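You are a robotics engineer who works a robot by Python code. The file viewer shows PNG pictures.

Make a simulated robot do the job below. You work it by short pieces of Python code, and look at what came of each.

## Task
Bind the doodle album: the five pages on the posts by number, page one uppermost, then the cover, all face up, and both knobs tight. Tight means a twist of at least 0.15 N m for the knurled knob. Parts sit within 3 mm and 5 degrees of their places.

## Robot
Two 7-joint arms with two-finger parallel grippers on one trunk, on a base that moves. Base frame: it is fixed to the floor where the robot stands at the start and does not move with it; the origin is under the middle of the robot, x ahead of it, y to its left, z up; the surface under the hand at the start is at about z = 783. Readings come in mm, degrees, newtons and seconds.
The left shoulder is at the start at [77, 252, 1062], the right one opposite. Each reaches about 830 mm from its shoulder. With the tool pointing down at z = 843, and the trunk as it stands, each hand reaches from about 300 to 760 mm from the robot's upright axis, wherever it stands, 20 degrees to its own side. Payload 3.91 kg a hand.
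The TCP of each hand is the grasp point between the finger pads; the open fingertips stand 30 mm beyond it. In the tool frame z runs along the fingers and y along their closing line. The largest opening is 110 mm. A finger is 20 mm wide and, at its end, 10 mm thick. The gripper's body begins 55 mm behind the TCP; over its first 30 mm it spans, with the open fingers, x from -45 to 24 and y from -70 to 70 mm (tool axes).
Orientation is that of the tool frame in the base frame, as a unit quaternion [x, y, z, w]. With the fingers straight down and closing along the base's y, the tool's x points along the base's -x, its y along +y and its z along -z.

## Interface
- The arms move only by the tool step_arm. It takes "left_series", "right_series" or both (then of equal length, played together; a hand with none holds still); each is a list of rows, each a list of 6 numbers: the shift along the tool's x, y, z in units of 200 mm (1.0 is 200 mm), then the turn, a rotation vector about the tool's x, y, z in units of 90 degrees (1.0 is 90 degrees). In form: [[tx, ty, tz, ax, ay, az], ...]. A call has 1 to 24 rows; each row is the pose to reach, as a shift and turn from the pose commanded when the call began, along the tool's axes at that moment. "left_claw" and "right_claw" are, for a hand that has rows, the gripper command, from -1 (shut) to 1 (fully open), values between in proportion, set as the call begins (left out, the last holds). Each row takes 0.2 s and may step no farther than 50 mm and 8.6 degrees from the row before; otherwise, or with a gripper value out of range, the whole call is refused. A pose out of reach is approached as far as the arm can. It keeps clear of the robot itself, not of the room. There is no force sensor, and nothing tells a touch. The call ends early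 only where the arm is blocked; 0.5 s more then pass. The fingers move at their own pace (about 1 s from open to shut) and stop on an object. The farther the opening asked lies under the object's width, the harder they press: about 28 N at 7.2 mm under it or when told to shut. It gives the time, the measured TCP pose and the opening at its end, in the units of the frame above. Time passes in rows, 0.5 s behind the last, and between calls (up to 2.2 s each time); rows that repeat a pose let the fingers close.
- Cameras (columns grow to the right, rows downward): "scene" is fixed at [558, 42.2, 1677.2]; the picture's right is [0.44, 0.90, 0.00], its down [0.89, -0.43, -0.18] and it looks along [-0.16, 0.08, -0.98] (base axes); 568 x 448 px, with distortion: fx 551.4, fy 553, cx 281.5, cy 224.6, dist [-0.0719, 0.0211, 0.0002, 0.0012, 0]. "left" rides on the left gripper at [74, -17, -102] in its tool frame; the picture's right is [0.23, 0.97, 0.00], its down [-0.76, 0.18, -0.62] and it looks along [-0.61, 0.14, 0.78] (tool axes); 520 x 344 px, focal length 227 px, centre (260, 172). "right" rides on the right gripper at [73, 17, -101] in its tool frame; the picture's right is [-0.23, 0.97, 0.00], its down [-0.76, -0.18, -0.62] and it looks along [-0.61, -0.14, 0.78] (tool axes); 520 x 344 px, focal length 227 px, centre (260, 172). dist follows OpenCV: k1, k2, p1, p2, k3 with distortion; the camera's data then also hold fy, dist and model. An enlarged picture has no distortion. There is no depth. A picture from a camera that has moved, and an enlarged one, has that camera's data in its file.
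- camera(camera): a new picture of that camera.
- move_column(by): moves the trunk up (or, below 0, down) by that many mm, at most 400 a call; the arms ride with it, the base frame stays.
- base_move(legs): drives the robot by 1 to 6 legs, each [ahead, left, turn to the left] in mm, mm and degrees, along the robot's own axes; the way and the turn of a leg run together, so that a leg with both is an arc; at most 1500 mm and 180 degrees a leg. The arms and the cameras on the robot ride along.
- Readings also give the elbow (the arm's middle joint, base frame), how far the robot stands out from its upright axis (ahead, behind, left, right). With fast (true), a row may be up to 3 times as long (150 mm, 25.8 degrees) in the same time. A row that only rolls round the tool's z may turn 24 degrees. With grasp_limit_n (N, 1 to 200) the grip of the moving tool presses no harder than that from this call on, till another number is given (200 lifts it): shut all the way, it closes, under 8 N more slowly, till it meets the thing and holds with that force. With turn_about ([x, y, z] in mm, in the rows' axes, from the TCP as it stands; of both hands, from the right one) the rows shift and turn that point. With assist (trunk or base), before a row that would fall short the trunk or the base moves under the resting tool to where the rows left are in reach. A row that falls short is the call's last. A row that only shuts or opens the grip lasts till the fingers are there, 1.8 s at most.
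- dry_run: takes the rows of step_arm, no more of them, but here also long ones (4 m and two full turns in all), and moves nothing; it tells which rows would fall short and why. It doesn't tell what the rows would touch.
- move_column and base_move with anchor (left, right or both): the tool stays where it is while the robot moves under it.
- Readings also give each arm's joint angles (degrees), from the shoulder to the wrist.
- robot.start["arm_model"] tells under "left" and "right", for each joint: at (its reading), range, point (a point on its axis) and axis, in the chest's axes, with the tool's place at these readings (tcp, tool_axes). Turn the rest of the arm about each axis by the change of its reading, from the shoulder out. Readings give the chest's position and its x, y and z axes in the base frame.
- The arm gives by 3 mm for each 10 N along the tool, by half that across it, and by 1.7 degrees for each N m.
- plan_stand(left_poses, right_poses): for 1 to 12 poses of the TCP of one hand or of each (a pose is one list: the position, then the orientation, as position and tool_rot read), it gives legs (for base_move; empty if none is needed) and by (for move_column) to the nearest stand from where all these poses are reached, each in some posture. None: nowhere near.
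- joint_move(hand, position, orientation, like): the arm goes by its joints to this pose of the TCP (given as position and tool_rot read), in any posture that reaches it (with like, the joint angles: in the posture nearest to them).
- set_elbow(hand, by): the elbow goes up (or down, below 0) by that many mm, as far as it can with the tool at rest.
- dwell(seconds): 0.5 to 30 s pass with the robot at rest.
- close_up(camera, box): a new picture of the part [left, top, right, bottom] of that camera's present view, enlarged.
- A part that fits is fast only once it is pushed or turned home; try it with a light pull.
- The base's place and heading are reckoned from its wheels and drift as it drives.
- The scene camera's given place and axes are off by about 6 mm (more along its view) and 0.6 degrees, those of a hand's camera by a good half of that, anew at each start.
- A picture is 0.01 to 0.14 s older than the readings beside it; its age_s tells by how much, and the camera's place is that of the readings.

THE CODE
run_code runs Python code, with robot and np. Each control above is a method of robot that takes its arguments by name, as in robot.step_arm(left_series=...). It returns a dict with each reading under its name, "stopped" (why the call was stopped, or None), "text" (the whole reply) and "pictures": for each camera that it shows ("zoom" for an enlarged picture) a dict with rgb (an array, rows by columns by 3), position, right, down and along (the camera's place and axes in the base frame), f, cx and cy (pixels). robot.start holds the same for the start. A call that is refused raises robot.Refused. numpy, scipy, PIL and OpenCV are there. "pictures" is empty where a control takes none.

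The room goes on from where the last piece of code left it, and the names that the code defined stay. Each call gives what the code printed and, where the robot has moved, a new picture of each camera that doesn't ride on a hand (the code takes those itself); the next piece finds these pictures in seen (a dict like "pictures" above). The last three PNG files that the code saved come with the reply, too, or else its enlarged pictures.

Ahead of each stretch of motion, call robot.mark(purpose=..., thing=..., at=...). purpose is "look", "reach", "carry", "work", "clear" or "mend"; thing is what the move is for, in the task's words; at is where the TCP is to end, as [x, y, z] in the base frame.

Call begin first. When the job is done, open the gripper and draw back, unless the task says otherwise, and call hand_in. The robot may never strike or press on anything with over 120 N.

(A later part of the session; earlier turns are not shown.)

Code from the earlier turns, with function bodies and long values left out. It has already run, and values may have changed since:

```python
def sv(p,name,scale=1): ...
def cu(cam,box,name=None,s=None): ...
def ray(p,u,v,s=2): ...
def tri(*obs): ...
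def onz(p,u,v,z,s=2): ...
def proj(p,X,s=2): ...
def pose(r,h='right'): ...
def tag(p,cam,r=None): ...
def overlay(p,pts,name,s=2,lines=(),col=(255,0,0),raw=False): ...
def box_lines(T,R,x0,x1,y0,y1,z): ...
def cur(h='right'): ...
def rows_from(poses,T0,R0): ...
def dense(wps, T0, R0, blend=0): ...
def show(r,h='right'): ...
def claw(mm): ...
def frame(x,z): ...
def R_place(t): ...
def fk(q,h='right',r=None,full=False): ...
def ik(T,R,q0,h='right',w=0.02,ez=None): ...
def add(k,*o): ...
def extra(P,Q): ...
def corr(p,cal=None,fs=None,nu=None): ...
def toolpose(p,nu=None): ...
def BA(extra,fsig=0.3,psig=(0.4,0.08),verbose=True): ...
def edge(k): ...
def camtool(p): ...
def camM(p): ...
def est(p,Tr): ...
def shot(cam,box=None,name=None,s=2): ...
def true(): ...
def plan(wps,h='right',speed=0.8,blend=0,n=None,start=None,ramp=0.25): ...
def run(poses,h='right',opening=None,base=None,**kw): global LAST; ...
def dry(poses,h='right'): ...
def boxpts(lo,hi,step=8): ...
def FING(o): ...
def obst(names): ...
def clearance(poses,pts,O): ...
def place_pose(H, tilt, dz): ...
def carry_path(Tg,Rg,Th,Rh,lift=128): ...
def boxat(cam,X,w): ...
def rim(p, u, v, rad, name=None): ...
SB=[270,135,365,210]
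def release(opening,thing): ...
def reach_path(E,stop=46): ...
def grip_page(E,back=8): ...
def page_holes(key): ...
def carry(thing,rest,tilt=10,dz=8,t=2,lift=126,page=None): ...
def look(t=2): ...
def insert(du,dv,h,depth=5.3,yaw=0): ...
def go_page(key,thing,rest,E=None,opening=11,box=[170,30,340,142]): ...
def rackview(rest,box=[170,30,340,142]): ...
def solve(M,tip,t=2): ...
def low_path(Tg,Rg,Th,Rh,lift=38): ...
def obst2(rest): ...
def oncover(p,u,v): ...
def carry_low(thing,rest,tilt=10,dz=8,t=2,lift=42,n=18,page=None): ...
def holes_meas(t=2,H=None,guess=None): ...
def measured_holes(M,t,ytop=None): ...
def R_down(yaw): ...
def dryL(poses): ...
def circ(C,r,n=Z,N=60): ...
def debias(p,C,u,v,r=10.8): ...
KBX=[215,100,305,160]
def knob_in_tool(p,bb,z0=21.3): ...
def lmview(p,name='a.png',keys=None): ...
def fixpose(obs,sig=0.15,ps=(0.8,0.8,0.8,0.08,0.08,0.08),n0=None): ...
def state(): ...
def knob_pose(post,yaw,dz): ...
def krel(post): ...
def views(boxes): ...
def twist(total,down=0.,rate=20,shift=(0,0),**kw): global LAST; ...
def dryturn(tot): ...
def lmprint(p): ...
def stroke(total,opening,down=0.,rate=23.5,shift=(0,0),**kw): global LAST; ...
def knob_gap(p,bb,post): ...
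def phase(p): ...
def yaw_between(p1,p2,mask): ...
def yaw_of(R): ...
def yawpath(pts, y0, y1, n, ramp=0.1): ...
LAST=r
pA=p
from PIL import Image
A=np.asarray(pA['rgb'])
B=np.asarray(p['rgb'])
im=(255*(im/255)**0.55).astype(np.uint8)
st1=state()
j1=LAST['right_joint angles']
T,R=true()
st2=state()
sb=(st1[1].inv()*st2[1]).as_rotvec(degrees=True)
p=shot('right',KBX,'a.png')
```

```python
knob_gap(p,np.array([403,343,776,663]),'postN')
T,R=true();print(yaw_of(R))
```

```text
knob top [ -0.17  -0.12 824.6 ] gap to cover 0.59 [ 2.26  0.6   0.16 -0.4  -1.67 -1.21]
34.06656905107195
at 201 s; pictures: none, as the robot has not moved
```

```python
T,R=true();y0=yaw_of(R)
path=plan([(T+[0,0,70],R),(np.array([400,-50,1000.]),R)],blend=0.3,n=12)
for t,r in path: print(t.round(0))
dry(path)
```

```text
[345. 212. 854.]
[345. 212. 874.]
[345. 211. 906.]
[350. 185. 925.]
[358. 150. 937.]
[365. 114. 948.]
[373.  78. 959.]
[381.  42. 971.]
[388.   6. 982.]
[395. -25. 992.]
[399. -43. 998.]
[ 400.  -50. 1000.]
every row is in reach
at 201 s; pictures: scene
```

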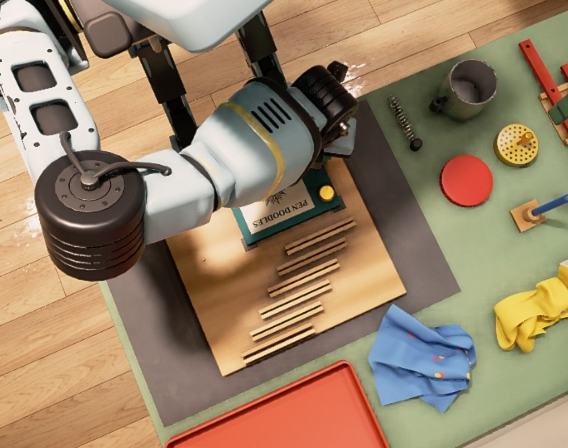

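```python
run(path,opening=90)
p1=shot('scene',[205,130,365,256],'a.png')
p2=shot('scene',SB,'b.png')
p3=shot('right',None,'c.png')
```

```text
t 203.5 stopped None right [ 401.  -47. 1001.] z [-0.001, 0.002, -1.0] x [-0.831, 0.557, 0.002] open 90.3 j [151.7, 52.4, -98.5, 124.5, 113.2, -92.3, 105.1] elbow [276.0, -332.8, 1171.0]
  est [ 402.15  -49.38 1001.08] err [2.15 0.62 1.08] [ 0.01 -0.22 -0.02]
at 203 s; pictures: scene, a.png, b.png, c.png
```

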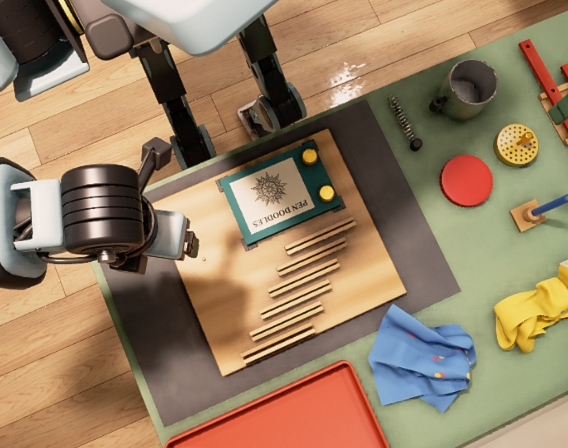

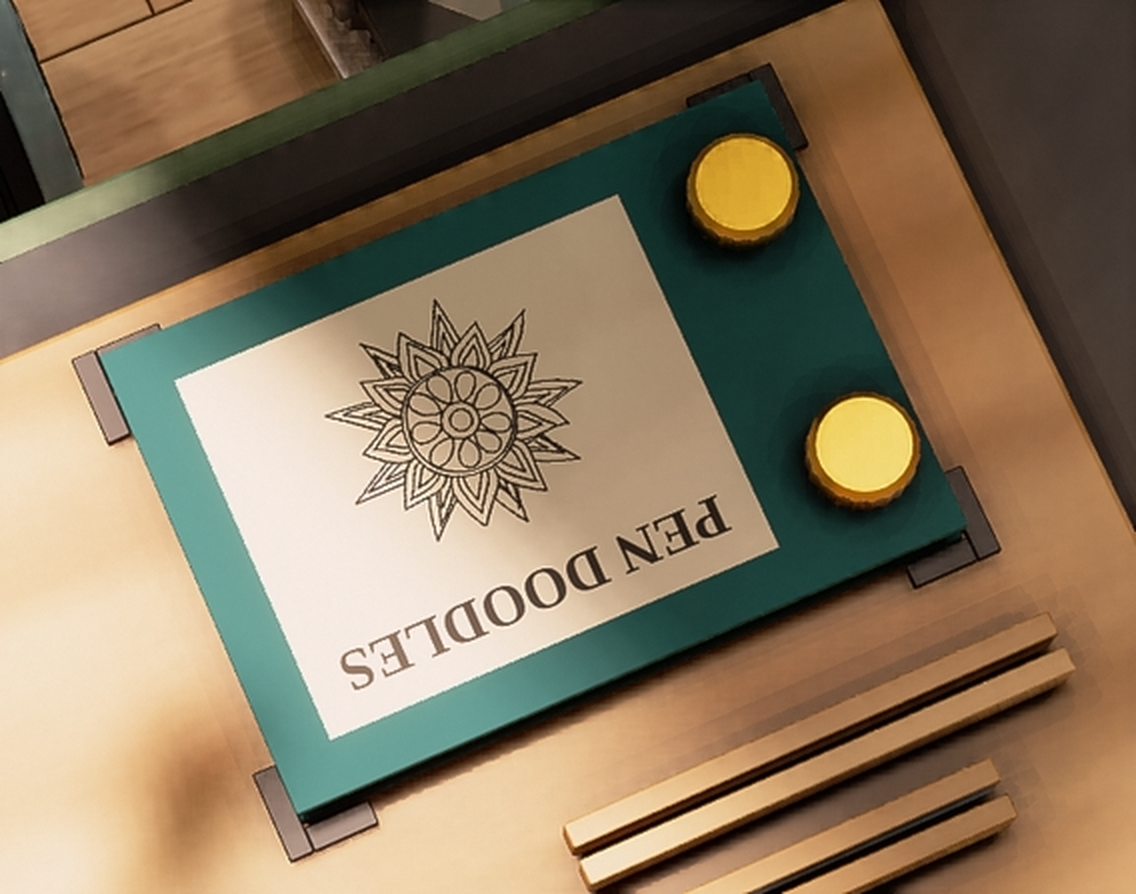

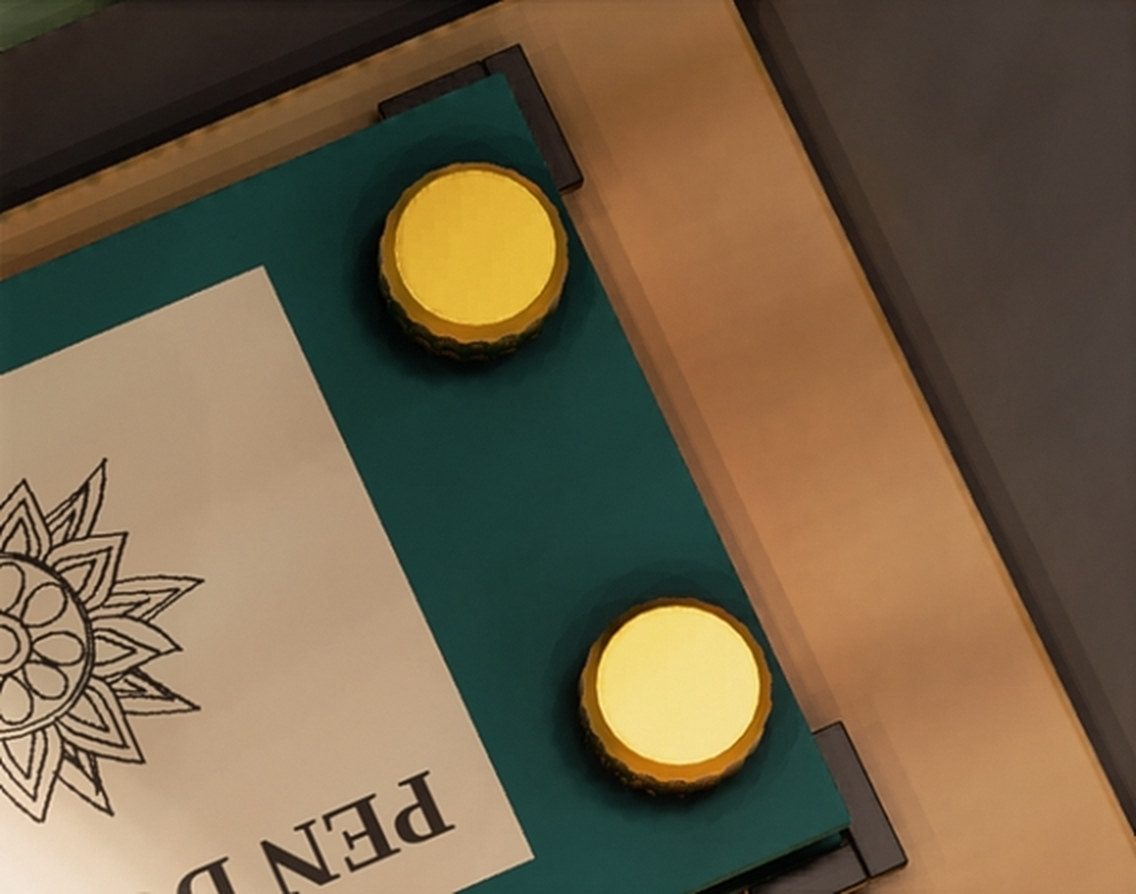

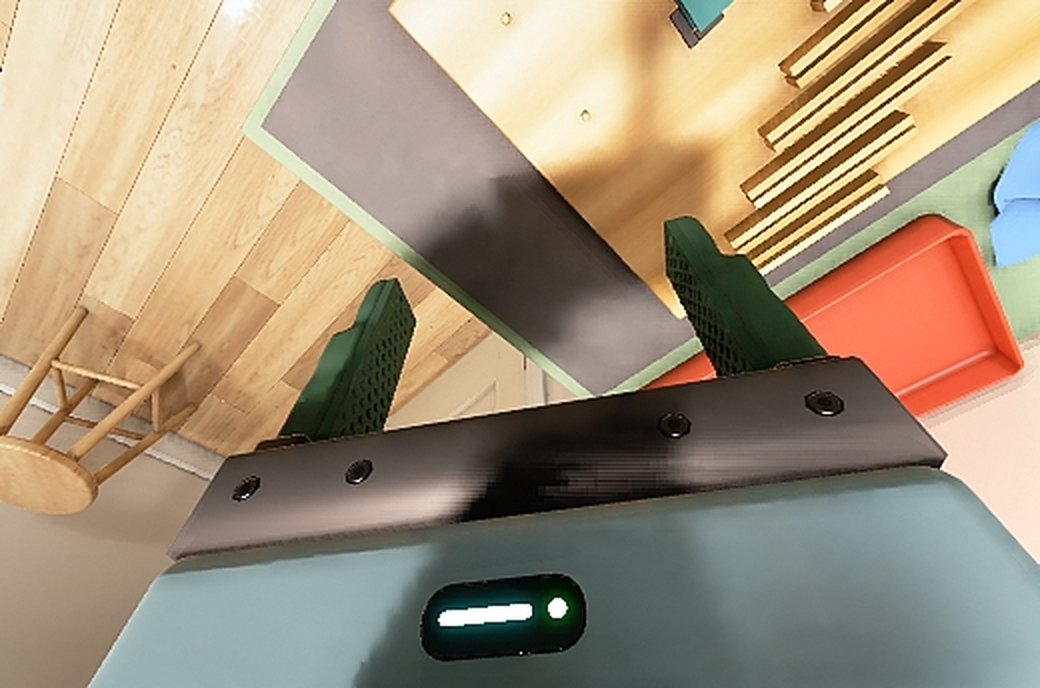

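```python
A=np.asarray(robot.start['pictures']['scene']['rgb']);B=np.asarray(robot.camera(camera='scene')['pictures']['scene']['rgb'])
Image.fromarray(np.concatenate([A,B],1)).resize((1704,672),Image.LANCZOS).save('a.png')
```

```text
at 203 s; pictures: a.png
```

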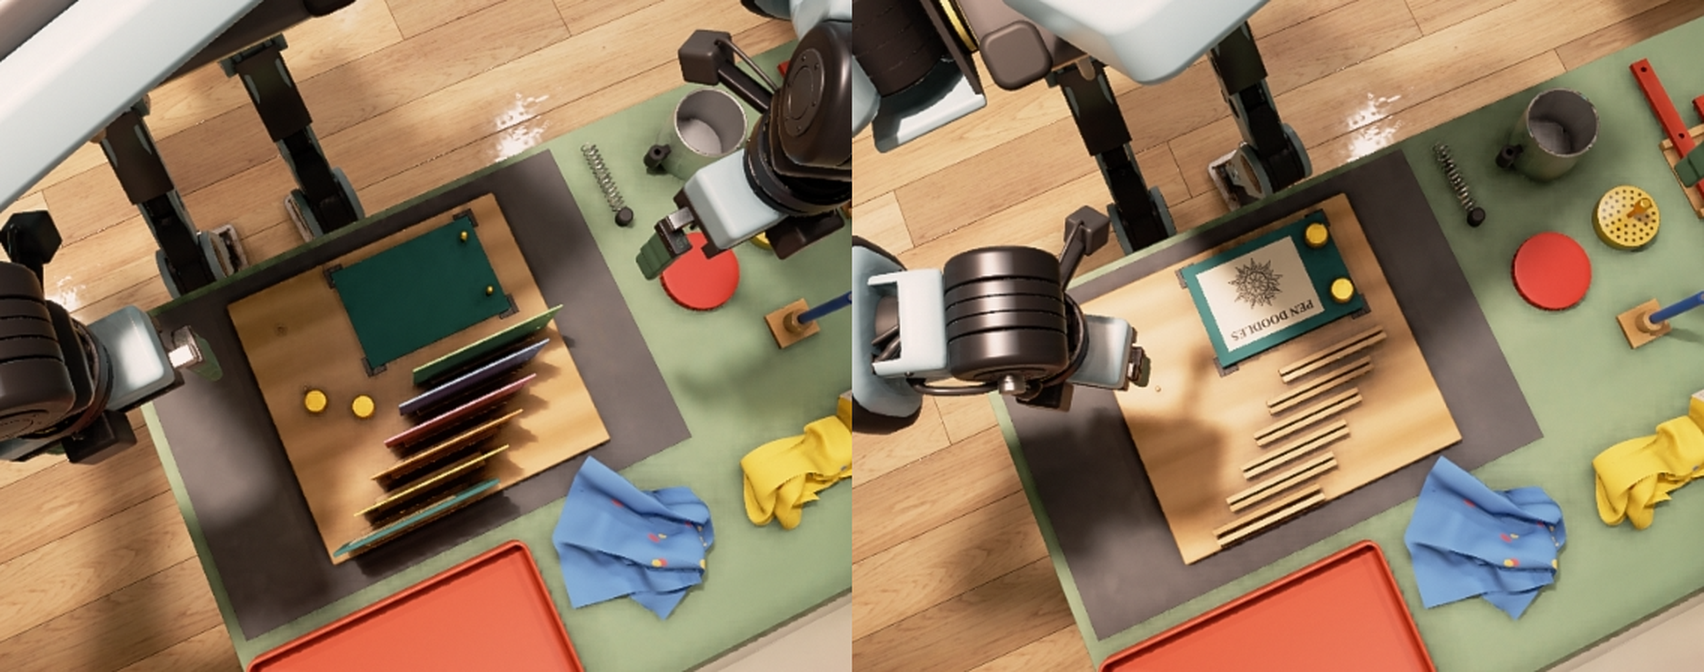

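Request:
hand_in()

```text
Handed in.
```

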